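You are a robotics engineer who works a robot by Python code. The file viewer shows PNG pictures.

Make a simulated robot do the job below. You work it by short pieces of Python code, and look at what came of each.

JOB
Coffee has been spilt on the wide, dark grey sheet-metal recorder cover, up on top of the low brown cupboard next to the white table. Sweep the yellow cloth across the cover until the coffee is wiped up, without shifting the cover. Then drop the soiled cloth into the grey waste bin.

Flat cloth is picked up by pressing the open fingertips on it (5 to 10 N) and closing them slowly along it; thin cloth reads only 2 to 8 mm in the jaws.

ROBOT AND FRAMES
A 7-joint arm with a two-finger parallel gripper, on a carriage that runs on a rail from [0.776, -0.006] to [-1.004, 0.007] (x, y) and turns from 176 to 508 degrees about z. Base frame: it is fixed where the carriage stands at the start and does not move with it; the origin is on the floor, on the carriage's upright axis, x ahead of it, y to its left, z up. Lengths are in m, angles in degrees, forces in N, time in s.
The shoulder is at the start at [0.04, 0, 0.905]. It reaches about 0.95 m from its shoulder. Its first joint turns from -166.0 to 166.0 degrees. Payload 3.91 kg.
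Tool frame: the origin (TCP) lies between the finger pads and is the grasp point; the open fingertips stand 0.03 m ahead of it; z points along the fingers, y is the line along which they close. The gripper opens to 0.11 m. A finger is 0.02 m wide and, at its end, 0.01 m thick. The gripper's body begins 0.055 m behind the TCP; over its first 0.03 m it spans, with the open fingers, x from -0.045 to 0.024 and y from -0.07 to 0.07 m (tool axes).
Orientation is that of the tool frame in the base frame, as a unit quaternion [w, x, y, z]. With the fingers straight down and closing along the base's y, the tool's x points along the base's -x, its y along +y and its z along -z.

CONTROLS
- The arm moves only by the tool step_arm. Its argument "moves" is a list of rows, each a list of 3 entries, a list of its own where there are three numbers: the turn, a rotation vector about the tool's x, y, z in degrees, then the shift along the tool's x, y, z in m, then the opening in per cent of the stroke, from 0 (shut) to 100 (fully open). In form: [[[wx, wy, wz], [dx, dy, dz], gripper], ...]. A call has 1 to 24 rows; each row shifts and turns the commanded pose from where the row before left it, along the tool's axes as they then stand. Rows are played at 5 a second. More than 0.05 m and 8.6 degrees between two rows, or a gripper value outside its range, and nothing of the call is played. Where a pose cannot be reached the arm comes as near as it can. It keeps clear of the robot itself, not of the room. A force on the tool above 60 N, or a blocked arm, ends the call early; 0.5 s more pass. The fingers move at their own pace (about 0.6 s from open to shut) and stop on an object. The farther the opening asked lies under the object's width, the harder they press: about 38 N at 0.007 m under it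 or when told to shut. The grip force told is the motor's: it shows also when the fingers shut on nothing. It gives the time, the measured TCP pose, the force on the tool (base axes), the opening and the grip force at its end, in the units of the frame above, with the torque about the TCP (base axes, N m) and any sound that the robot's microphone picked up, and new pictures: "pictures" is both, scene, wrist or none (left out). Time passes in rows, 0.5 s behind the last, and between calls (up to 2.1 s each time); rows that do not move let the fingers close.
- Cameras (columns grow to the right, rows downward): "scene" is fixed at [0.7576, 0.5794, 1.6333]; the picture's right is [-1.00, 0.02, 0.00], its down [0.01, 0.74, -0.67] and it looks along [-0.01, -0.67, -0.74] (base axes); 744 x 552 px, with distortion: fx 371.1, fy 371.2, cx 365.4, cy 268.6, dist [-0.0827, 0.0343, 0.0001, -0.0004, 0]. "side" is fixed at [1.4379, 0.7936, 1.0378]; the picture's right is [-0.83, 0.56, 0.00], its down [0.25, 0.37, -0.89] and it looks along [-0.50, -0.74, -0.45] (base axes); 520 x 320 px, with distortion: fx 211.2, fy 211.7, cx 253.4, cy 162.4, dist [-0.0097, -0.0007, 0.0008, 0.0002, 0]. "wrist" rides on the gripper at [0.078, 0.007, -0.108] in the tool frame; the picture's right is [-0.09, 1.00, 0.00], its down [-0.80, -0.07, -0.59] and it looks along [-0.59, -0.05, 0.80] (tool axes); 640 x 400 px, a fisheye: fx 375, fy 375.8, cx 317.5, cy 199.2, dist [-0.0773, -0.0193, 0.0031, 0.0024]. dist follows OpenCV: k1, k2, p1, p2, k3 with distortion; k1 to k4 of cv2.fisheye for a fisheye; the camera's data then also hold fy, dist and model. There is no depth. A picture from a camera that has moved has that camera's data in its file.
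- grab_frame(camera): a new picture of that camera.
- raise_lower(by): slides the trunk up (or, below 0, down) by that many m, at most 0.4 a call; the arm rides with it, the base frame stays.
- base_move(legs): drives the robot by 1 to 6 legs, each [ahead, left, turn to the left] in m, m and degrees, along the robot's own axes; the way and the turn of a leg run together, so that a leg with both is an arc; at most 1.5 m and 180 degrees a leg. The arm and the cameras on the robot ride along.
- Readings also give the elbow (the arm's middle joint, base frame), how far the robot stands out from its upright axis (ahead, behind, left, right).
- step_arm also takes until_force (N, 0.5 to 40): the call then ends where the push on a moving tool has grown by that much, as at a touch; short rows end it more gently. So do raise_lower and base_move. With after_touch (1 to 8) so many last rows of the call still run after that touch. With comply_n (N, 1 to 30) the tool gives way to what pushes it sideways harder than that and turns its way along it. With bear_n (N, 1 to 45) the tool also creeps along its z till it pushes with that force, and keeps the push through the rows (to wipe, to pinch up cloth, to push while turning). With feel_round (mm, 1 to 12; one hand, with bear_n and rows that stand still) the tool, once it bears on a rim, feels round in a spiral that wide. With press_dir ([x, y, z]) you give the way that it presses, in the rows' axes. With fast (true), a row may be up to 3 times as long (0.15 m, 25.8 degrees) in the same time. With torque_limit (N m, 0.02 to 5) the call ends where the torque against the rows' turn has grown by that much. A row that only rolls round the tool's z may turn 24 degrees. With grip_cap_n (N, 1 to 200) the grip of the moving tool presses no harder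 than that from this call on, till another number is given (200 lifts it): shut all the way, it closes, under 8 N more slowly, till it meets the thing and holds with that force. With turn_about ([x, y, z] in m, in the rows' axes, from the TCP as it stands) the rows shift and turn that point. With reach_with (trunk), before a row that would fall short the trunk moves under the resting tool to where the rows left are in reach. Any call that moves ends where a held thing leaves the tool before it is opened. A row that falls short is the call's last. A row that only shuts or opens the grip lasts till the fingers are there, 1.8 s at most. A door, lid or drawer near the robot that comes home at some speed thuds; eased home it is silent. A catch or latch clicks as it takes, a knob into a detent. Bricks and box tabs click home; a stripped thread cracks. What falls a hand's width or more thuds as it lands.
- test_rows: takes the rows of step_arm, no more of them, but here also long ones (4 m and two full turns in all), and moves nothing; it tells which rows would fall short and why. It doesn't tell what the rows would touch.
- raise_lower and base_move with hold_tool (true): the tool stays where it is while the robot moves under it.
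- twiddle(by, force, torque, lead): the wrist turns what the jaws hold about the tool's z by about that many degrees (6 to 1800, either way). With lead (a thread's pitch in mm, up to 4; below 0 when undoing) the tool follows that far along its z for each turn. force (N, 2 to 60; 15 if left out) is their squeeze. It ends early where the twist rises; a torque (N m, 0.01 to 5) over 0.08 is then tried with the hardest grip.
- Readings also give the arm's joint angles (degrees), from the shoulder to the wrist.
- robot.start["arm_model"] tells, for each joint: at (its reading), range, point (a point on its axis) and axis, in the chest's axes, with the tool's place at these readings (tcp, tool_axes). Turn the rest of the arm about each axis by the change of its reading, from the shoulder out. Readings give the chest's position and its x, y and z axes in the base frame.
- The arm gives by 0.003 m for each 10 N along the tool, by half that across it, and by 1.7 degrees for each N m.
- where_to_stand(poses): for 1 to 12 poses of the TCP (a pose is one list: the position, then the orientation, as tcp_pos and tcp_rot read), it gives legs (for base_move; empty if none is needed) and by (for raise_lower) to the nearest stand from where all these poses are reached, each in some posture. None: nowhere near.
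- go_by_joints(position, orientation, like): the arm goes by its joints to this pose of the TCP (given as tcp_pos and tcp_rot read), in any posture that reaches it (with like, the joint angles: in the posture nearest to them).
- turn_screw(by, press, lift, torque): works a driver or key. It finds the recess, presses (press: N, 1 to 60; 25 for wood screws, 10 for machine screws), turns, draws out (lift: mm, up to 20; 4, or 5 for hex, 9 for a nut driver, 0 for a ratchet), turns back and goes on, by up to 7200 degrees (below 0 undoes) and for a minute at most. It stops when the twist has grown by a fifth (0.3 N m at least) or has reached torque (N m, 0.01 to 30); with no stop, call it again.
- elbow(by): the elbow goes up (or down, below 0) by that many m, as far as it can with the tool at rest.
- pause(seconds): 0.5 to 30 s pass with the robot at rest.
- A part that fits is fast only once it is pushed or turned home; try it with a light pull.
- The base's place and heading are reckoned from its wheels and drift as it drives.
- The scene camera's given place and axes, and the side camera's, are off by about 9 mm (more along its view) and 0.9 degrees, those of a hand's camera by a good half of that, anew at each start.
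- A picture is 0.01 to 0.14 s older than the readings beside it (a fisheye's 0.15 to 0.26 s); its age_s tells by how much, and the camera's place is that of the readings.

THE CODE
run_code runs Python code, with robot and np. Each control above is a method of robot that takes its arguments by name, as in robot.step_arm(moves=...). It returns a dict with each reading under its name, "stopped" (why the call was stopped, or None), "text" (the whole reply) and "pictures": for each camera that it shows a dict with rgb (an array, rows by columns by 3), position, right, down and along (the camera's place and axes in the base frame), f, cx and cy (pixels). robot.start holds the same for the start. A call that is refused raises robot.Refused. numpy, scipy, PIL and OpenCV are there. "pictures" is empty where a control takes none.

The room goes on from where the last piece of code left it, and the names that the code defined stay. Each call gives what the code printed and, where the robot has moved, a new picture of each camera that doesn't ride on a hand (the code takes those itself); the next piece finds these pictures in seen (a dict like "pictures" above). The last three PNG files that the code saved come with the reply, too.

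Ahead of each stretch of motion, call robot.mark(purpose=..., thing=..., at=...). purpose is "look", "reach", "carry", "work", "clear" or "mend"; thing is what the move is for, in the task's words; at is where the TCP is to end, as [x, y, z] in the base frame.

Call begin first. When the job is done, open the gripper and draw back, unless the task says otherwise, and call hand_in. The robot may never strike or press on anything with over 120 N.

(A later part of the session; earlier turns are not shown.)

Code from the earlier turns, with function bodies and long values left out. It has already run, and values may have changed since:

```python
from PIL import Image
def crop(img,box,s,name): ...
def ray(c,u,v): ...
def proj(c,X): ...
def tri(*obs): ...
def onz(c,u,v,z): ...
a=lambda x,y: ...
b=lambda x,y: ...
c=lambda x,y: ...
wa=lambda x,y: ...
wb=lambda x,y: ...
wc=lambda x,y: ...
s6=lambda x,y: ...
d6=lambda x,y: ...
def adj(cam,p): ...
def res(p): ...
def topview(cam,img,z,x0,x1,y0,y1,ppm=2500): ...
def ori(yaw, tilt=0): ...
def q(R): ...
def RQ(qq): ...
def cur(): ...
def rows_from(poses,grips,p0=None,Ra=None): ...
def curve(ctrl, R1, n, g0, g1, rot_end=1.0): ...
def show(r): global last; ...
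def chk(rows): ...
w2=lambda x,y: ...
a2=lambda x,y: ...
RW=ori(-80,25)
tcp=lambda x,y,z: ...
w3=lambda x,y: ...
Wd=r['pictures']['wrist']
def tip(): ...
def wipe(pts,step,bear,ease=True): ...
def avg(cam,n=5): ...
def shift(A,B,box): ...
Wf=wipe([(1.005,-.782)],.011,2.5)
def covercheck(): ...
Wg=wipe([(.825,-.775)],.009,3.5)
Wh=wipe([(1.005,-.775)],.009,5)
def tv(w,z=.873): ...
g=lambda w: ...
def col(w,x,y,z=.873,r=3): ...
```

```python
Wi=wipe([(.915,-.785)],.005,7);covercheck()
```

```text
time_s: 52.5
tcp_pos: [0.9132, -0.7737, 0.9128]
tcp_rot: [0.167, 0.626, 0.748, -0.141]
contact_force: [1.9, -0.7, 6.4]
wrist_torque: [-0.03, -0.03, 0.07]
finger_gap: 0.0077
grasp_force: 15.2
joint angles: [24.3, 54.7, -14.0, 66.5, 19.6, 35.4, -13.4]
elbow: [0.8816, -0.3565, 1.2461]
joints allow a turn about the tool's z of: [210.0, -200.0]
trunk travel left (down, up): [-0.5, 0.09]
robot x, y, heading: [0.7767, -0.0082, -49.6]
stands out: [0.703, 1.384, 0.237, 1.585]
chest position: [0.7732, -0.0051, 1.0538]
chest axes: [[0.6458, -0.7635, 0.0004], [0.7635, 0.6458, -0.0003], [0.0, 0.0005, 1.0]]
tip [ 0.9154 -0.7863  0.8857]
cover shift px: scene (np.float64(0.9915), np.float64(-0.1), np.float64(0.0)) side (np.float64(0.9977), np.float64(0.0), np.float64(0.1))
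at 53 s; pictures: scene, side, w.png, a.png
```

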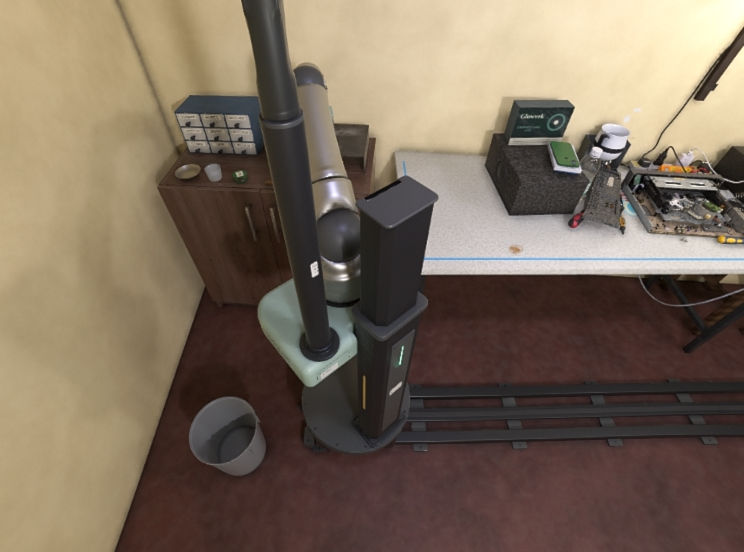

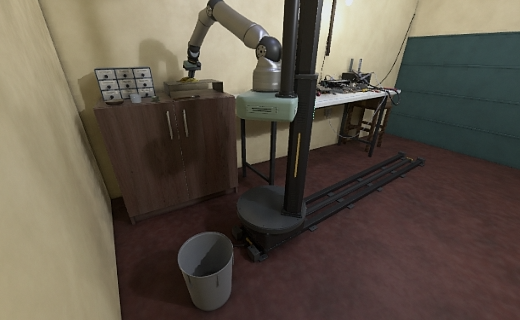

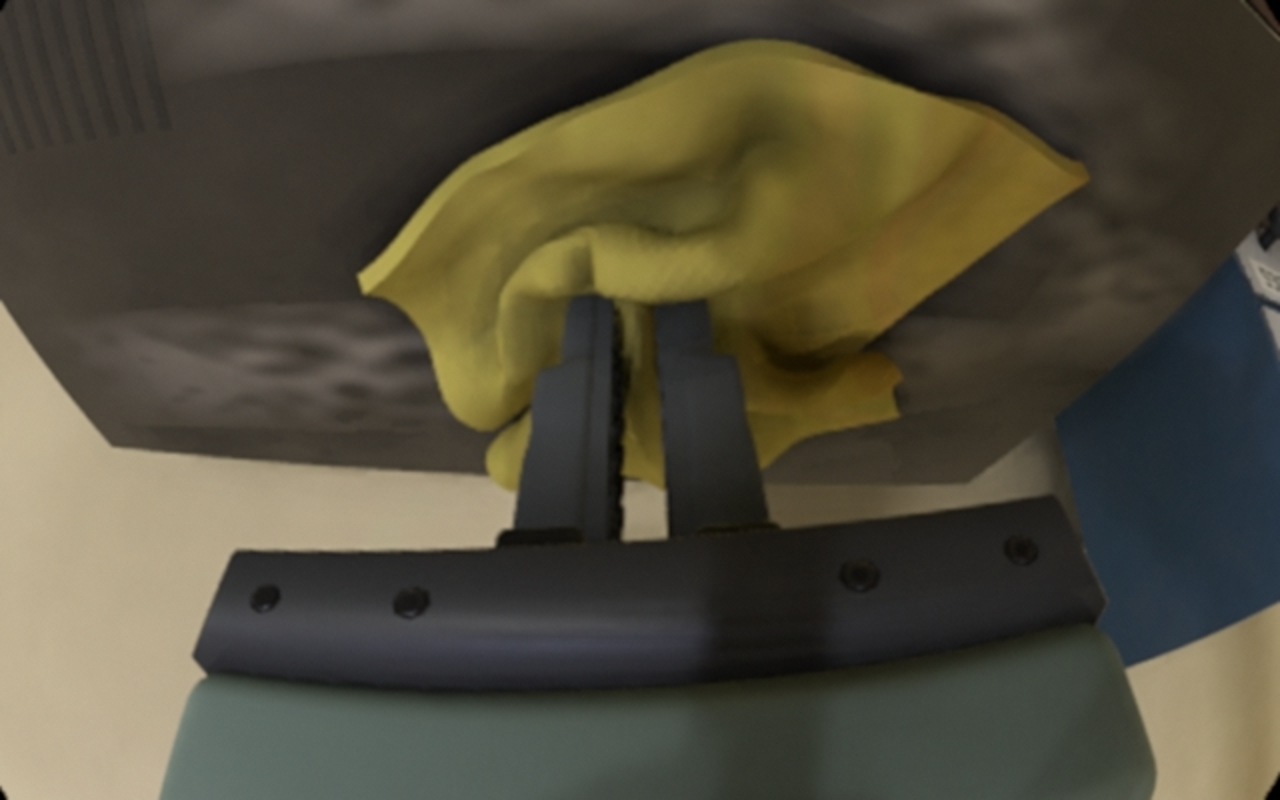

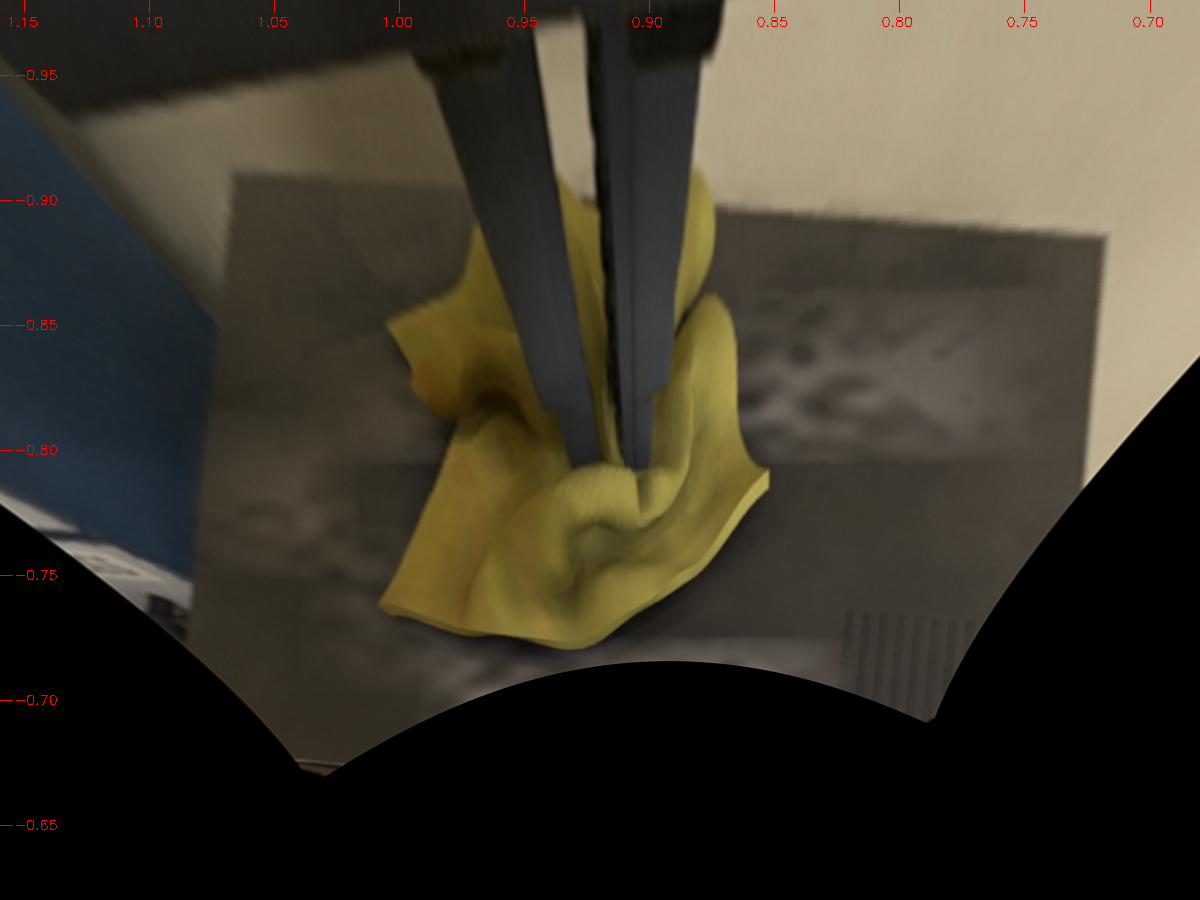

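```python
robot.mark(purpose='work',thing='soak up the coffee with the yellow cloth',at=[float(v) for v in cur()[0]])
r=robot.pause(seconds=3);last=r;print(r['mean force'] if 'mean force' in r else r['text'])
Wj=wipe([(.865,-.785),(.852,-.79),(.85,-.798),(.865,-.805),(1.005,-.805)],.0105,7);covercheck()
```

```text
[1.65, -0.01, 7.08]
time_s: 60.5
tcp_pos: [1.001, -0.7916, 0.9124]
tcp_rot: [0.166, 0.627, 0.748, -0.141]
contact_force: [-2.4, 1.1, 6.7]
wrist_torque: [-0.01, 0.1, 0.04]
finger_gap: 0.0078
grasp_force: 15.1
joint angles: [17.3, 62.0, -17.1, 52.4, 17.2, 42.4, -2.3]
elbow: [0.9277, -0.366, 1.2019]
joints allow a turn about the tool's z of: [190.0, -200.0]
trunk travel left (down, up): [-0.5, 0.09]
robot x, y, heading: [0.7767, -0.0082, -49.6]
stands out: [0.774, 1.384, 0.237, 1.585]
chest position: [0.7731, -0.0051, 1.0538]
chest axes: [[0.6458, -0.7635, 0.0004], [0.7635, 0.6458, -0.0002], [-0.0001, 0.0004, 1.0]]
tip [ 1.0031 -0.8042  0.8852]
cover shift px: scene (np.float64(0.9912), np.float64(-0.1), np.float64(0.0)) side (np.float64(0.9975), np.float64(0.0), np.float64(0.1))
at 60 s; pictures: scene, side, w.png, a.png
```

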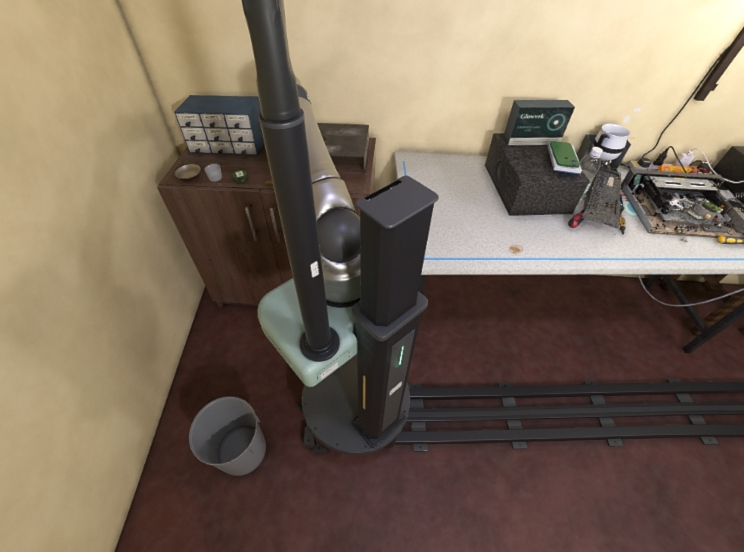

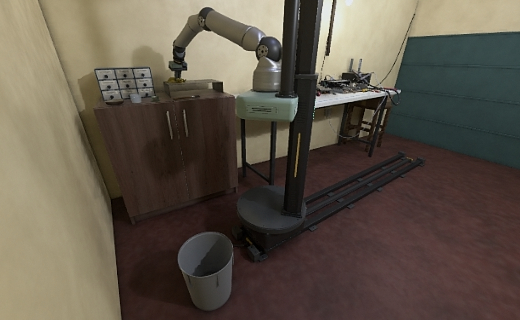

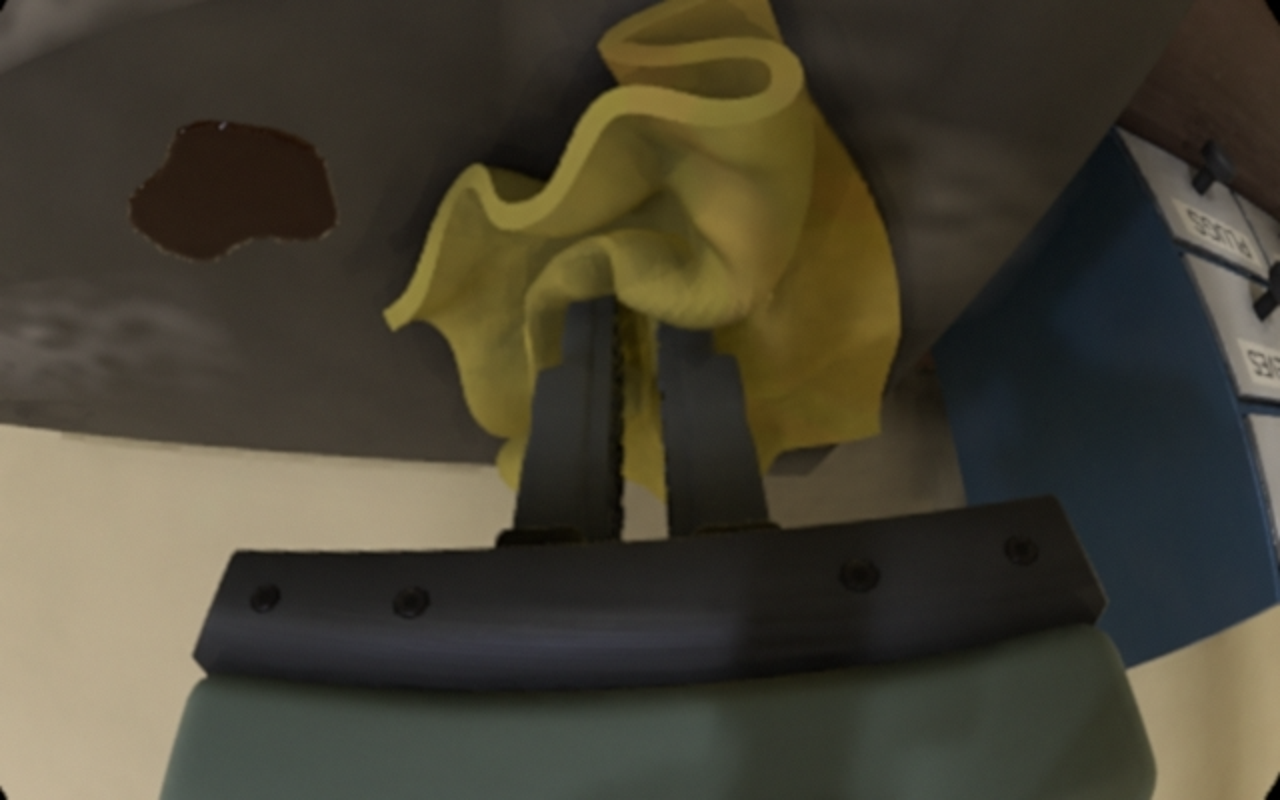

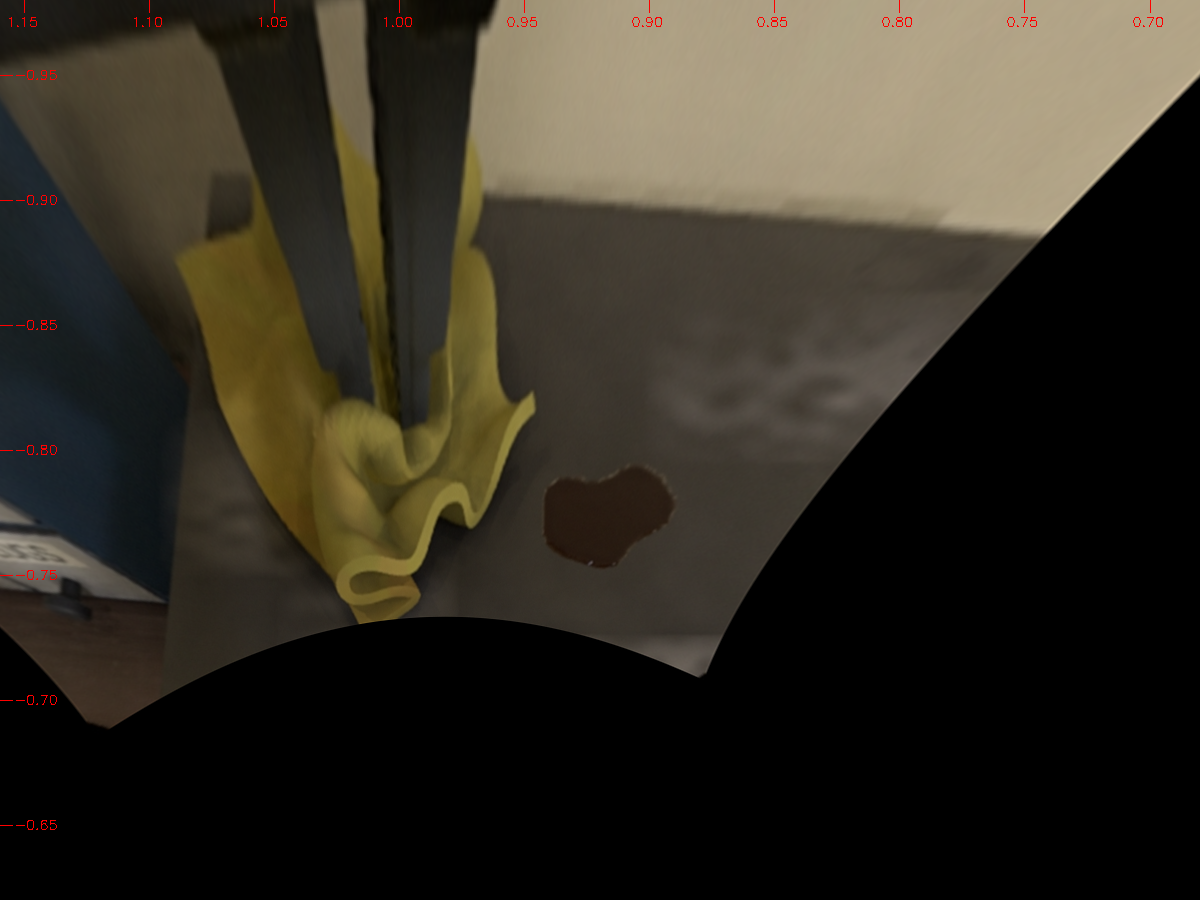

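```python
th=np.radians(-6);C0=np.array([.913,-.783])
uv=lambda u,v:tuple(C0+u*np.array([np.cos(th),np.sin(th)])+v*np.array([-np.sin(th),np.cos(th)]))
pts=[uv(.125,-.02),uv(.138,-.035),uv(.135,-.055),uv(.115,-.065),uv(-.14,-.065)]
print(np.round(pts,3))
t=robot.test_rows(moves=rows_from([(tcp(x,y,.885),RW) for x,y in pts],[0]*len(pts)))['text'];print(t)
if 'every row is in reach' in t:
    Wk=wipe(pts,.016,7);covercheck()
```

```text
[[ 1.035 -0.816]
 [ 1.047 -0.832]
 [ 1.042 -0.852]
 [ 1.021 -0.86 ]
 [ 0.767 -0.833]]
would fall short: row 3, 4 (row 3: the arm is stretched; short by 0.013 m and 0.0 degrees; another posture of the arm reaches the last pose; with reach_with the robot looks for a place from which the rows are in reach)
at 60 s; pictures: scene, side
```

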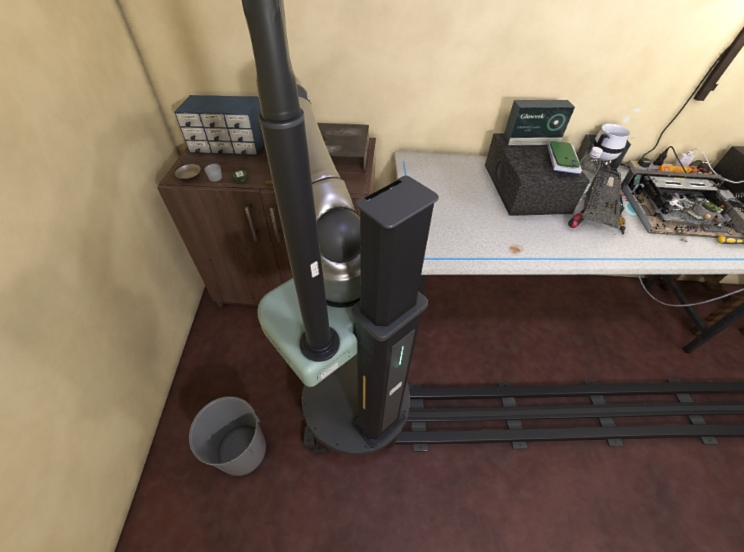

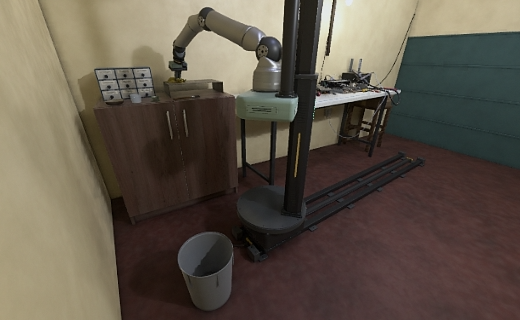

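```python
pts=[(1.03,-.806),(1.036,-.816),(1.025,-.828),(.99,-.84),(.90,-.845),(.77,-.835)]
t=robot.test_rows(moves=rows_from([(tcp(x,y,.885),RW) for x,y in pts],[0]*len(pts)))['text'];print(t)
if 'every row is in reach' in t:
    Wk=wipe(pts,.015,7);covercheck()
```

```text
every row is in reach
time_s: 65.4
tcp_pos: [0.7694, -0.8229, 0.9136]
tcp_rot: [0.168, 0.626, 0.748, -0.14]
contact_force: [1.6, 0.0, 6.8]
wrist_torque: [-0.05, -0.01, 0.07]
finger_gap: 0.0077
grasp_force: 14.9
joint angles: [40.1, 62.7, -9.5, 49.7, 19.8, 44.5, -23.9]
elbow: [0.7943, -0.3923, 1.1968]
joints allow a turn about the tool's z of: [210.0, -170.0]
trunk travel left (down, up): [-0.5, 0.09]
robot x, y, heading: [0.7767, -0.0082, -49.6]
stands out: [0.647, 1.384, 0.237, 1.585]
chest position: [0.7733, -0.0051, 1.0538]
chest axes: [[0.6458, -0.7635, 0.0003], [0.7635, 0.6458, -0.0004], [0.0001, 0.0005, 1.0]]
tip [ 0.7717 -0.8355  0.8865]
cover shift px: scene (np.float64(0.6243), np.float64(0.6), np.float64(0.2)) side (np.float64(0.9966), np.float64(0.0), np.float64(-0.1))
at 65 s; pictures: scene, side, w.png, a.png
```

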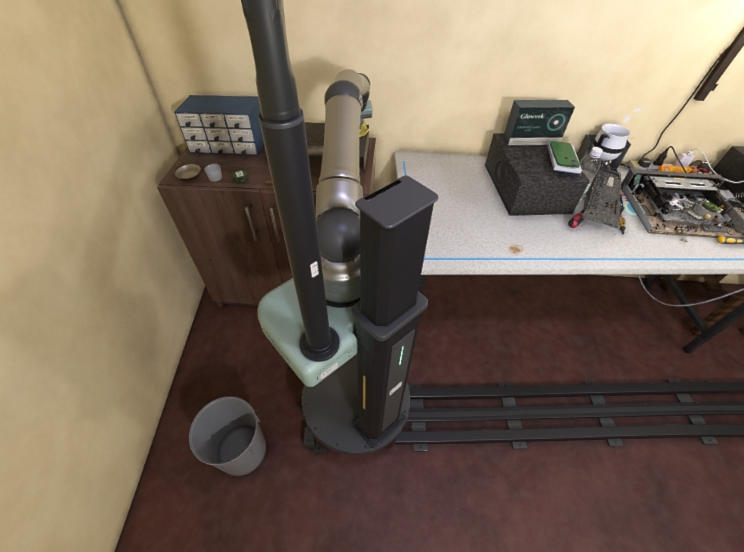

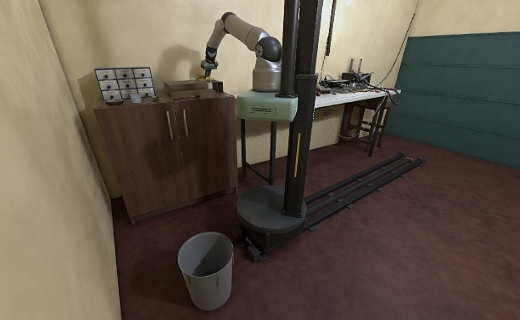

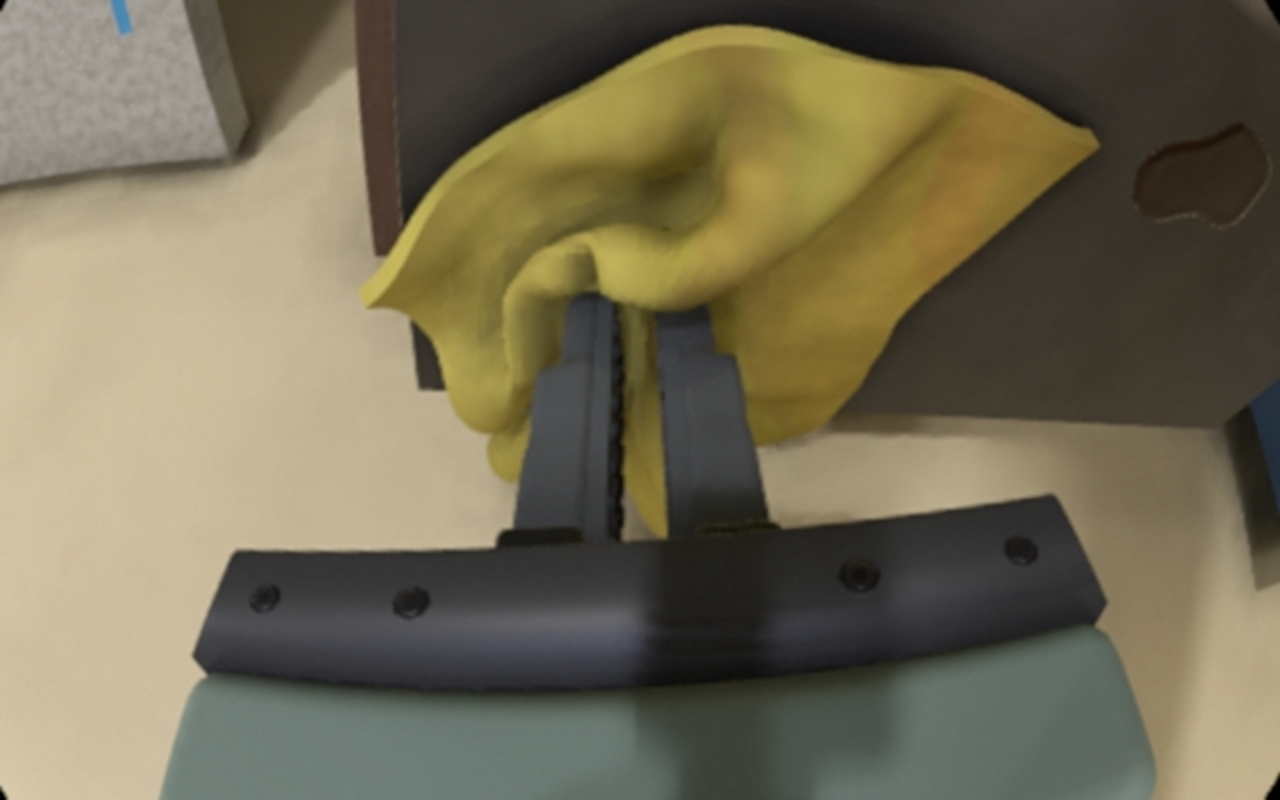

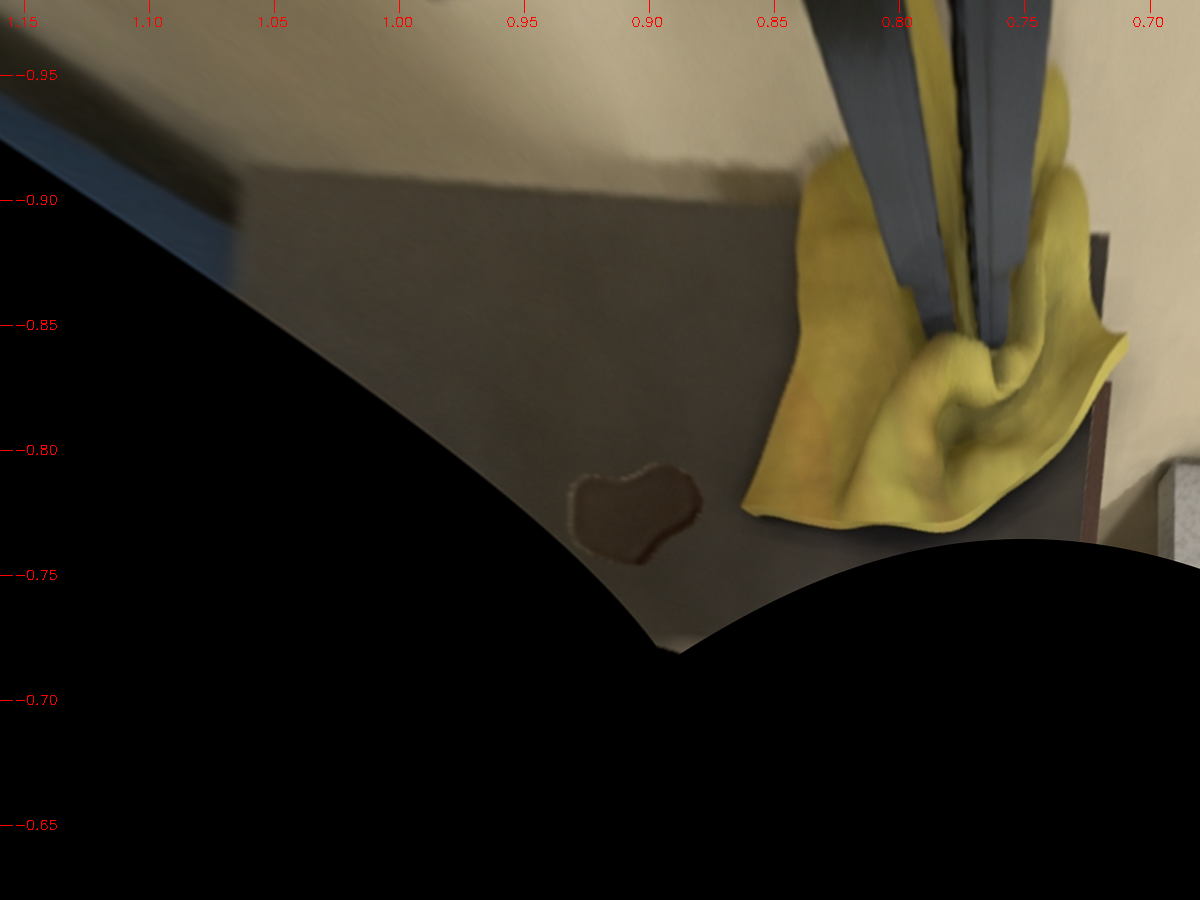

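```python
Wl=wipe([(.772,-.80),(.782,-.783),(.805,-.778)],.008,10);covercheck()
```

```text
time_s: 68.1
tcp_pos: [0.7999, -0.765, 0.9119]
tcp_rot: [0.167, 0.628, 0.747, -0.143]
contact_force: [-2.1, 0.3, 8.2]
wrist_torque: [-0.02, 0.1, 0.05]
finger_gap: 0.0078
grasp_force: 15.0
joint angles: [36.5, 51.8, -8.7, 71.6, 20.1, 33.3, -24.7]
elbow: [0.8159, -0.3577, 1.2623]
joints allow a turn about the tool's z of: [220.0, -190.0]
trunk travel left (down, up): [-0.5, 0.09]
robot x, y, heading: [0.7767, -0.0082, -49.6]
stands out: [0.624, 1.384, 0.237, 1.585]
chest position: [0.773, -0.0049, 1.0539]
chest axes: [[0.6458, -0.7635, 0.0006], [0.7635, 0.6458, -0.0002], [-0.0002, 0.0006, 1.0]]
tip [ 0.802  -0.7777  0.8848]
cover shift px: scene (np.float64(0.8421), np.float64(0.2), np.float64(-0.6)) side (np.float64(0.9963), np.float64(0.0), np.float64(-0.1))
at 68 s; pictures: scene, side, w.png, a.png
```

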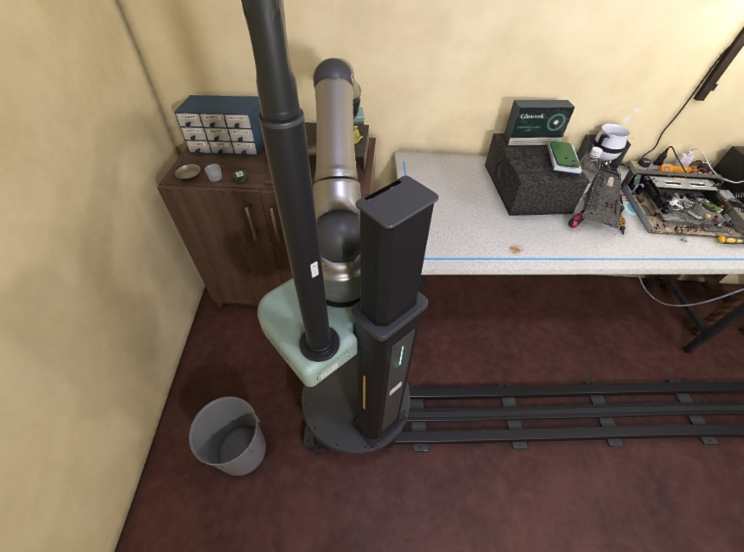

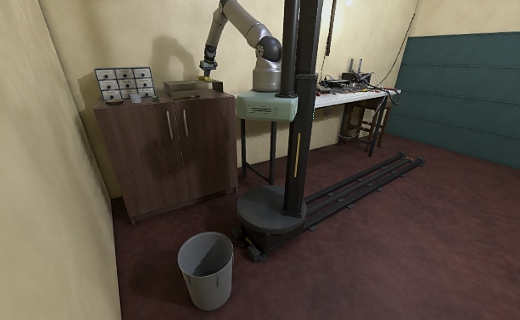

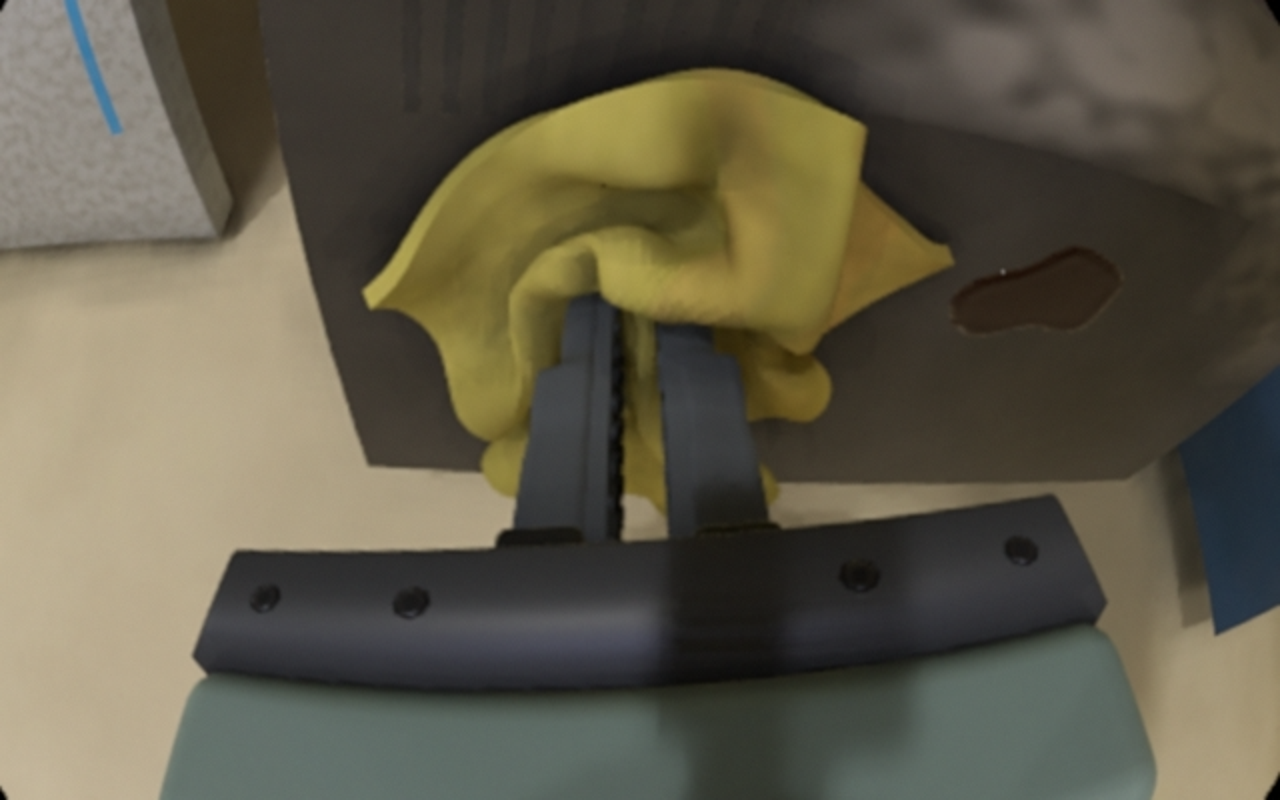

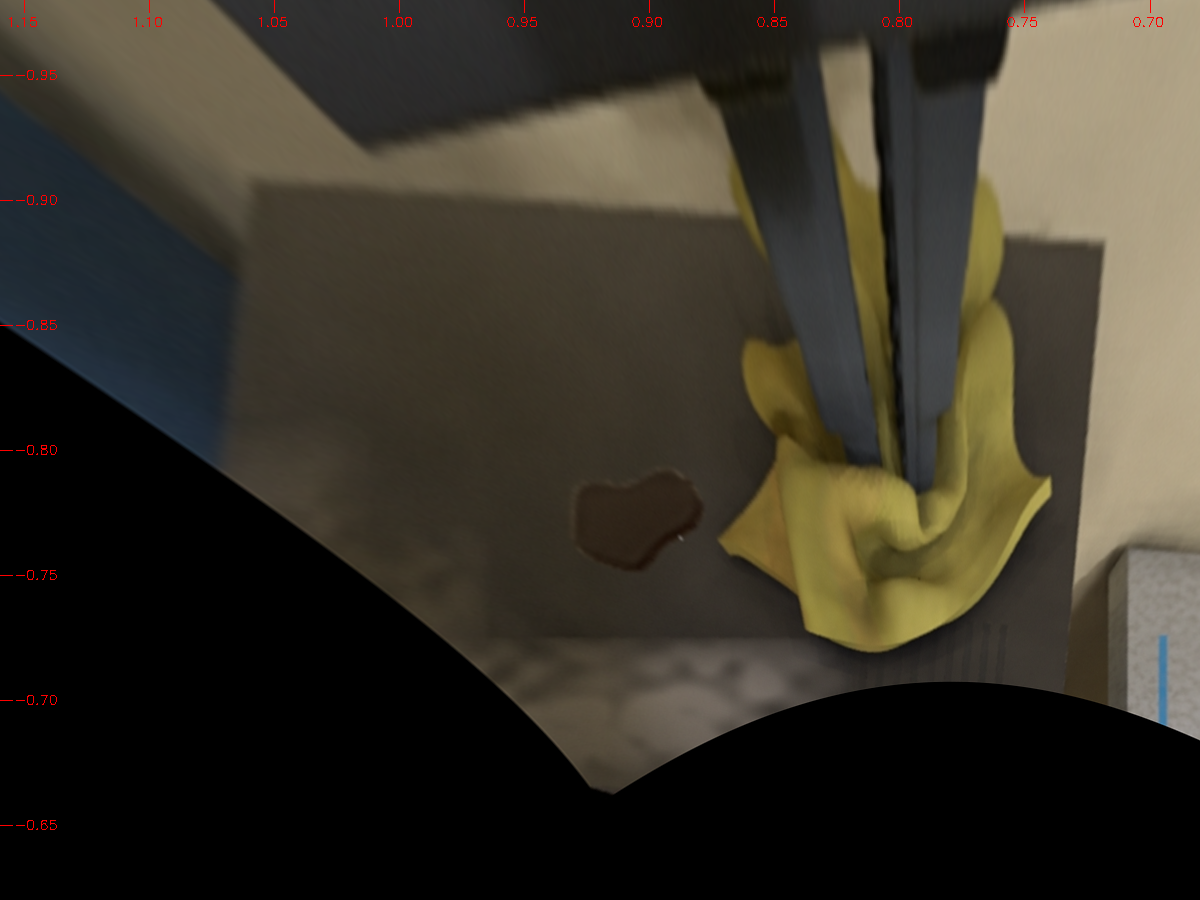

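```python
pts=[(.95,-.778),(1.06,-.787)]
t=robot.test_rows(moves=rows_from([(tcp(x,y,.885),RW) for x,y in pts],[0]*len(pts)))['text'];print(t)
if 'every row is in reach' in t:
    Wm=wipe(pts,.012,10);covercheck()
```

```text
every row is in reach
time_s: 73.4
tcp_pos: [1.0603, -0.7751, 0.9125]
tcp_rot: [0.167, 0.627, 0.747, -0.142]
contact_force: [-1.8, 0.4, 9.7]
wrist_torque: [-0.04, 0.11, 0.01]
finger_gap: 0.0078
grasp_force: 15.3
joint angles: [11.8, 62.5, -18.6, 51.8, 15.7, 42.7, 3.9]
elbow: [0.9594, -0.3533, 1.1976]
joints allow a turn about the tool's z of: [180.0, -200.0]
trunk travel left (down, up): [-0.5, 0.09]
robot x, y, heading: [0.7767, -0.0082, -49.6]
stands out: [0.798, 1.384, 0.237, 1.585]
chest position: [0.773, -0.0045, 1.0537]
chest axes: [[0.6458, -0.7635, 0.0008], [0.7635, 0.6458, -0.0001], [-0.0004, 0.0007, 1.0]]
tip [ 1.0624 -0.7878  0.8854]
cover shift px: scene (np.float64(0.9858), np.float64(-0.1), np.float64(0.0)) side (np.float64(0.9978), np.float64(0.0), np.float64(0.1))
at 74 s; pictures: scene, side, w.png, a.png
```

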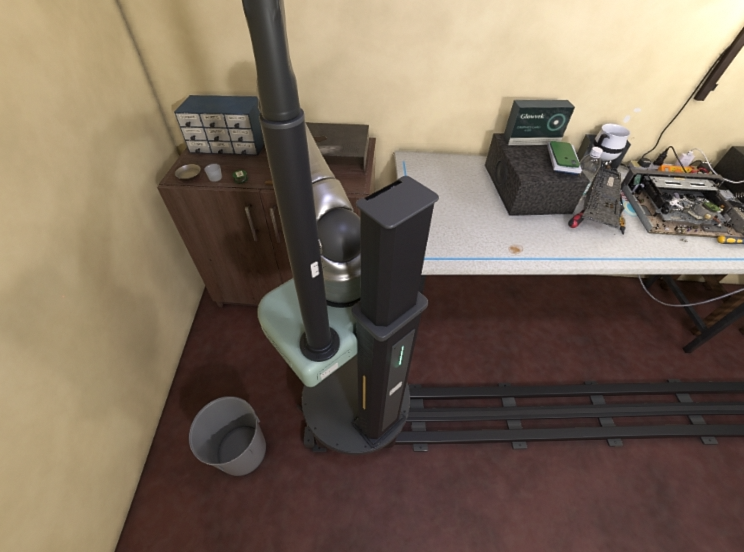

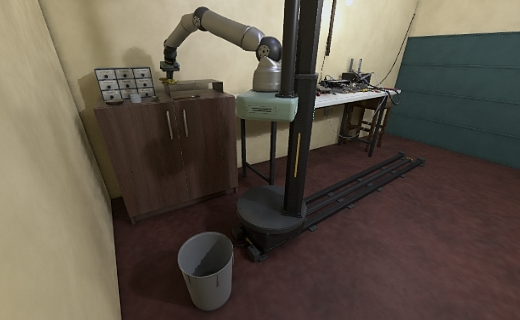

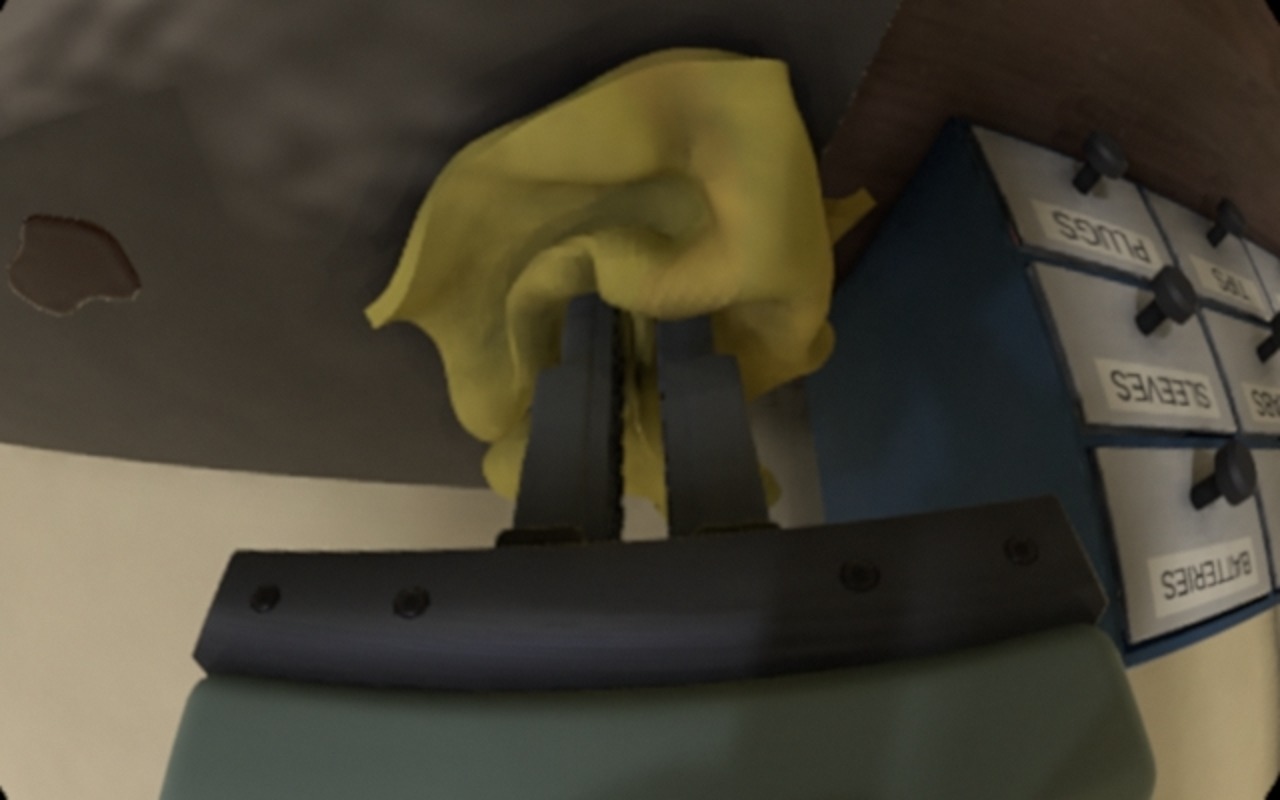

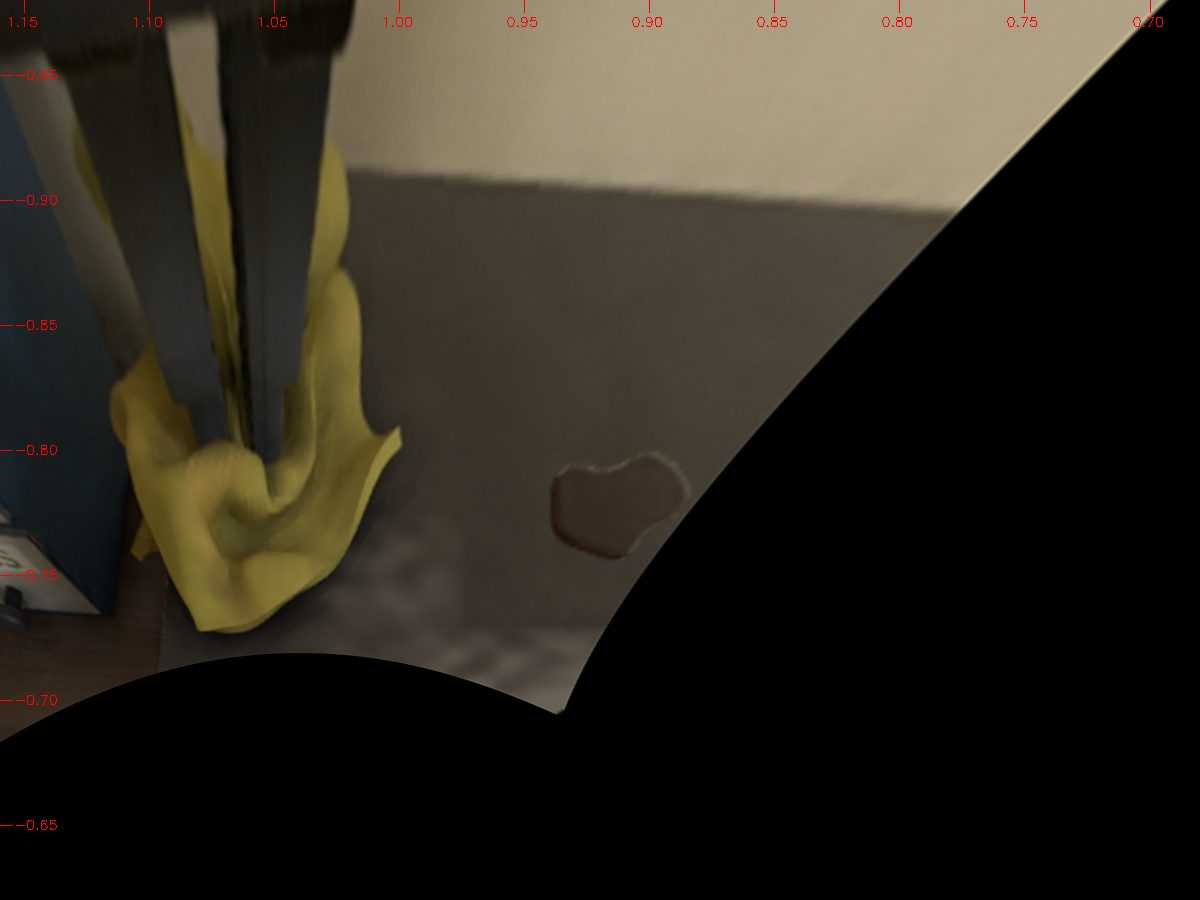

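```python
pts=[(1.063,-.765),(1.05,-.75),(.99,-.742),(.93,-.72),(.80,-.706)]
Wn=wipe(pts,.014,7);covercheck()
```

```text
time_s: 78.8
tcp_pos: [0.8008, -0.6938, 0.9129]
tcp_rot: [0.168, 0.626, 0.748, -0.139]
contact_force: [0.5, 0.0, 7.0]
wrist_torque: [-0.06, 0.02, 0.07]
finger_gap: 0.0077
grasp_force: 14.9
joint angles: [39.2, 41.7, -3.7, 90.9, 18.5, 23.7, -26.7]
elbow: [0.7998, -0.3153, 1.3133]
joints allow a turn about the tool's z of: [230.0, -200.0]
trunk travel left (down, up): [-0.5, 0.09]
robot x, y, heading: [0.7767, -0.0082, -49.6]
stands out: [0.568, 1.384, 0.237, 1.585]
chest position: [0.7735, -0.0049, 1.0536]
chest axes: [[0.6458, -0.7635, 0.0002], [0.7635, 0.6458, -0.0003], [0.0001, 0.0003, 1.0]]
tip [ 0.8031 -0.7064  0.8858]
cover shift px: scene (np.float64(0.7947), np.float64(0.3), np.float64(2.7)) side (np.float64(0.9957), np.float64(0.0), np.float64(-0.1))
at 79 s; pictures: scene, side, w.png, a.png
```

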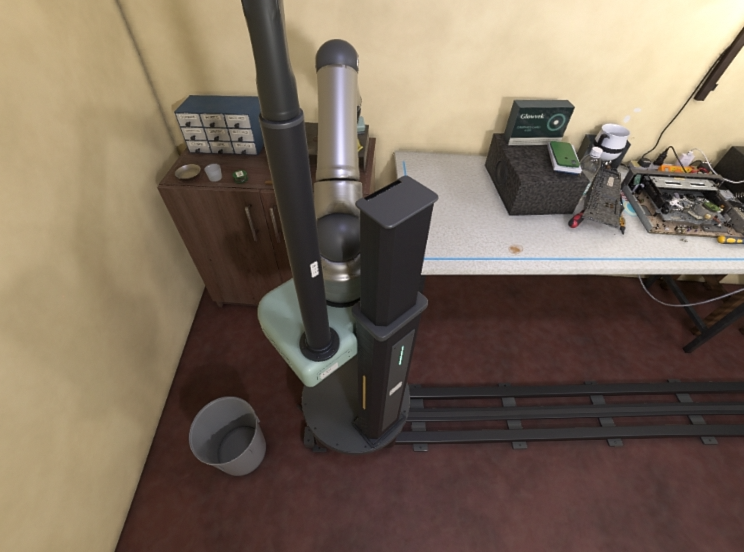

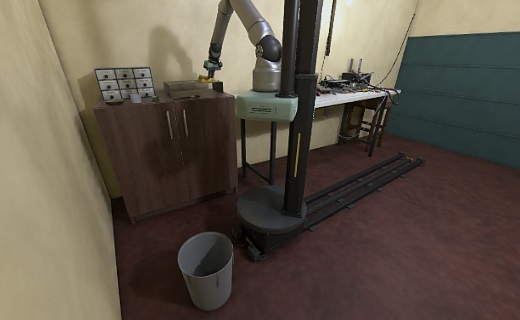

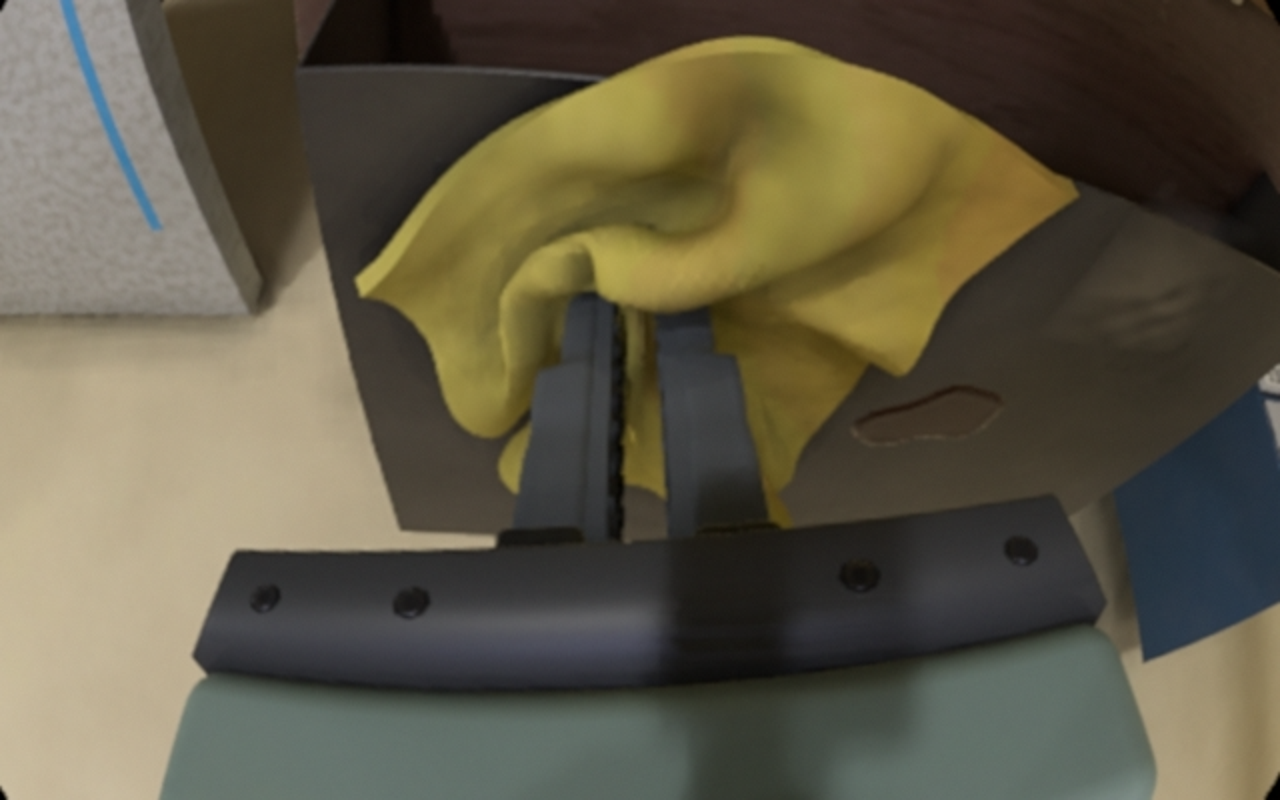

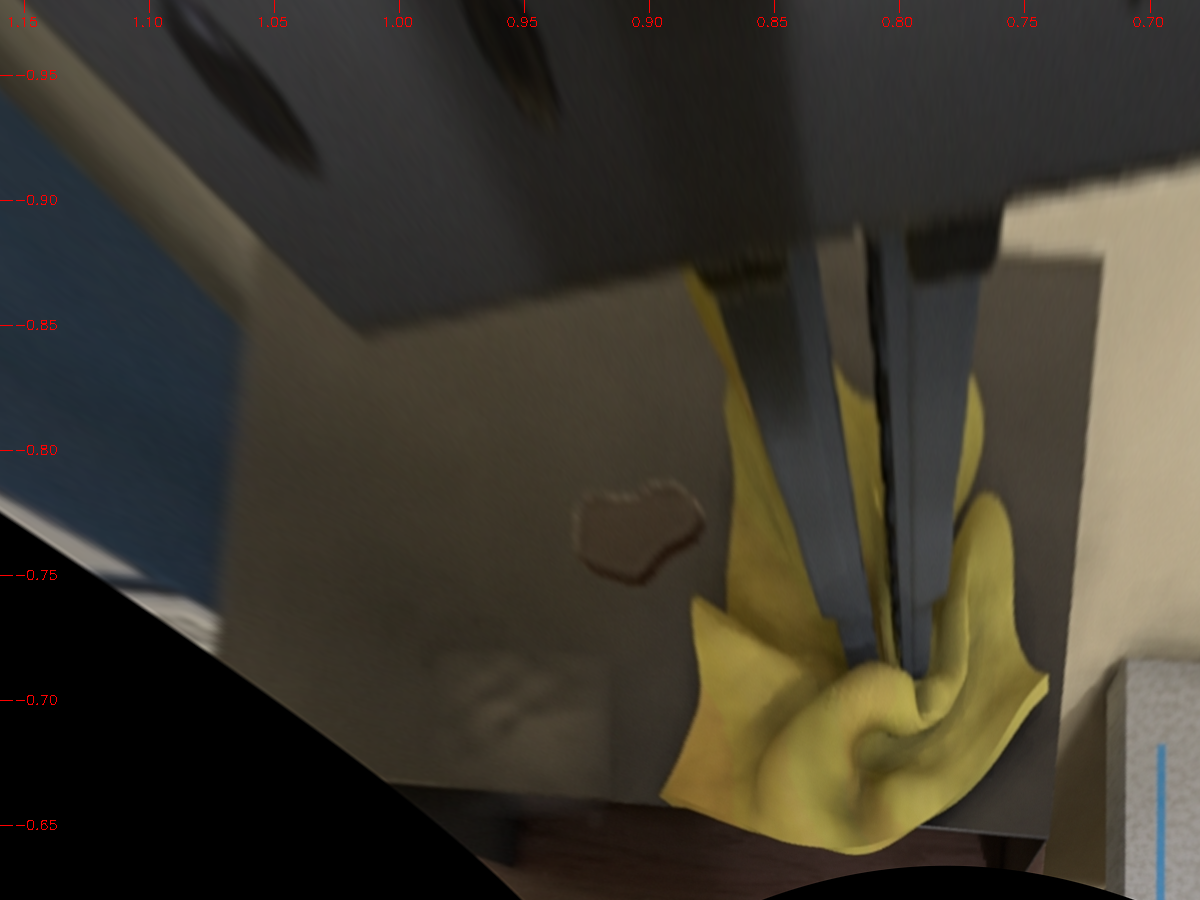

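```python
pts=[(.82,-.692),(.92,-.693),(1.05,-.704)]
Wo=wipe(pts,.012,7);covercheck()
```

```text
time_s: 83.8
tcp_pos: [1.0431, -0.6917, 0.9129]
tcp_rot: [0.167, 0.628, 0.747, -0.141]
contact_force: [-1.7, 0.0, 6.7]
wrist_torque: [-0.06, 0.12, 0.04]
finger_gap: 0.0077
grasp_force: 15.4
joint angles: [7.1, 48.5, -17.9, 80.1, 15.2, 28.9, 2.2]
elbow: [0.9586, -0.3022, 1.2818]
joints allow a turn about the tool's z of: [200.0, -220.0]
trunk travel left (down, up): [-0.5, 0.09]
robot x, y, heading: [0.7767, -0.0082, -49.6]
stands out: [0.724, 1.384, 0.237, 1.585]
chest position: [0.7731, -0.0048, 1.0537]
chest axes: [[0.6458, -0.7635, 0.0005], [0.7635, 0.6458, 0.0], [-0.0003, 0.0004, 1.0]]
tip [ 1.0453 -0.7043  0.8858]
cover shift px: scene (np.float64(0.9861), np.float64(-0.1), np.float64(0.0)) side (np.float64(0.9977), np.float64(0.0), np.float64(0.1))
at 84 s; pictures: scene, side, w.png, a.png
```

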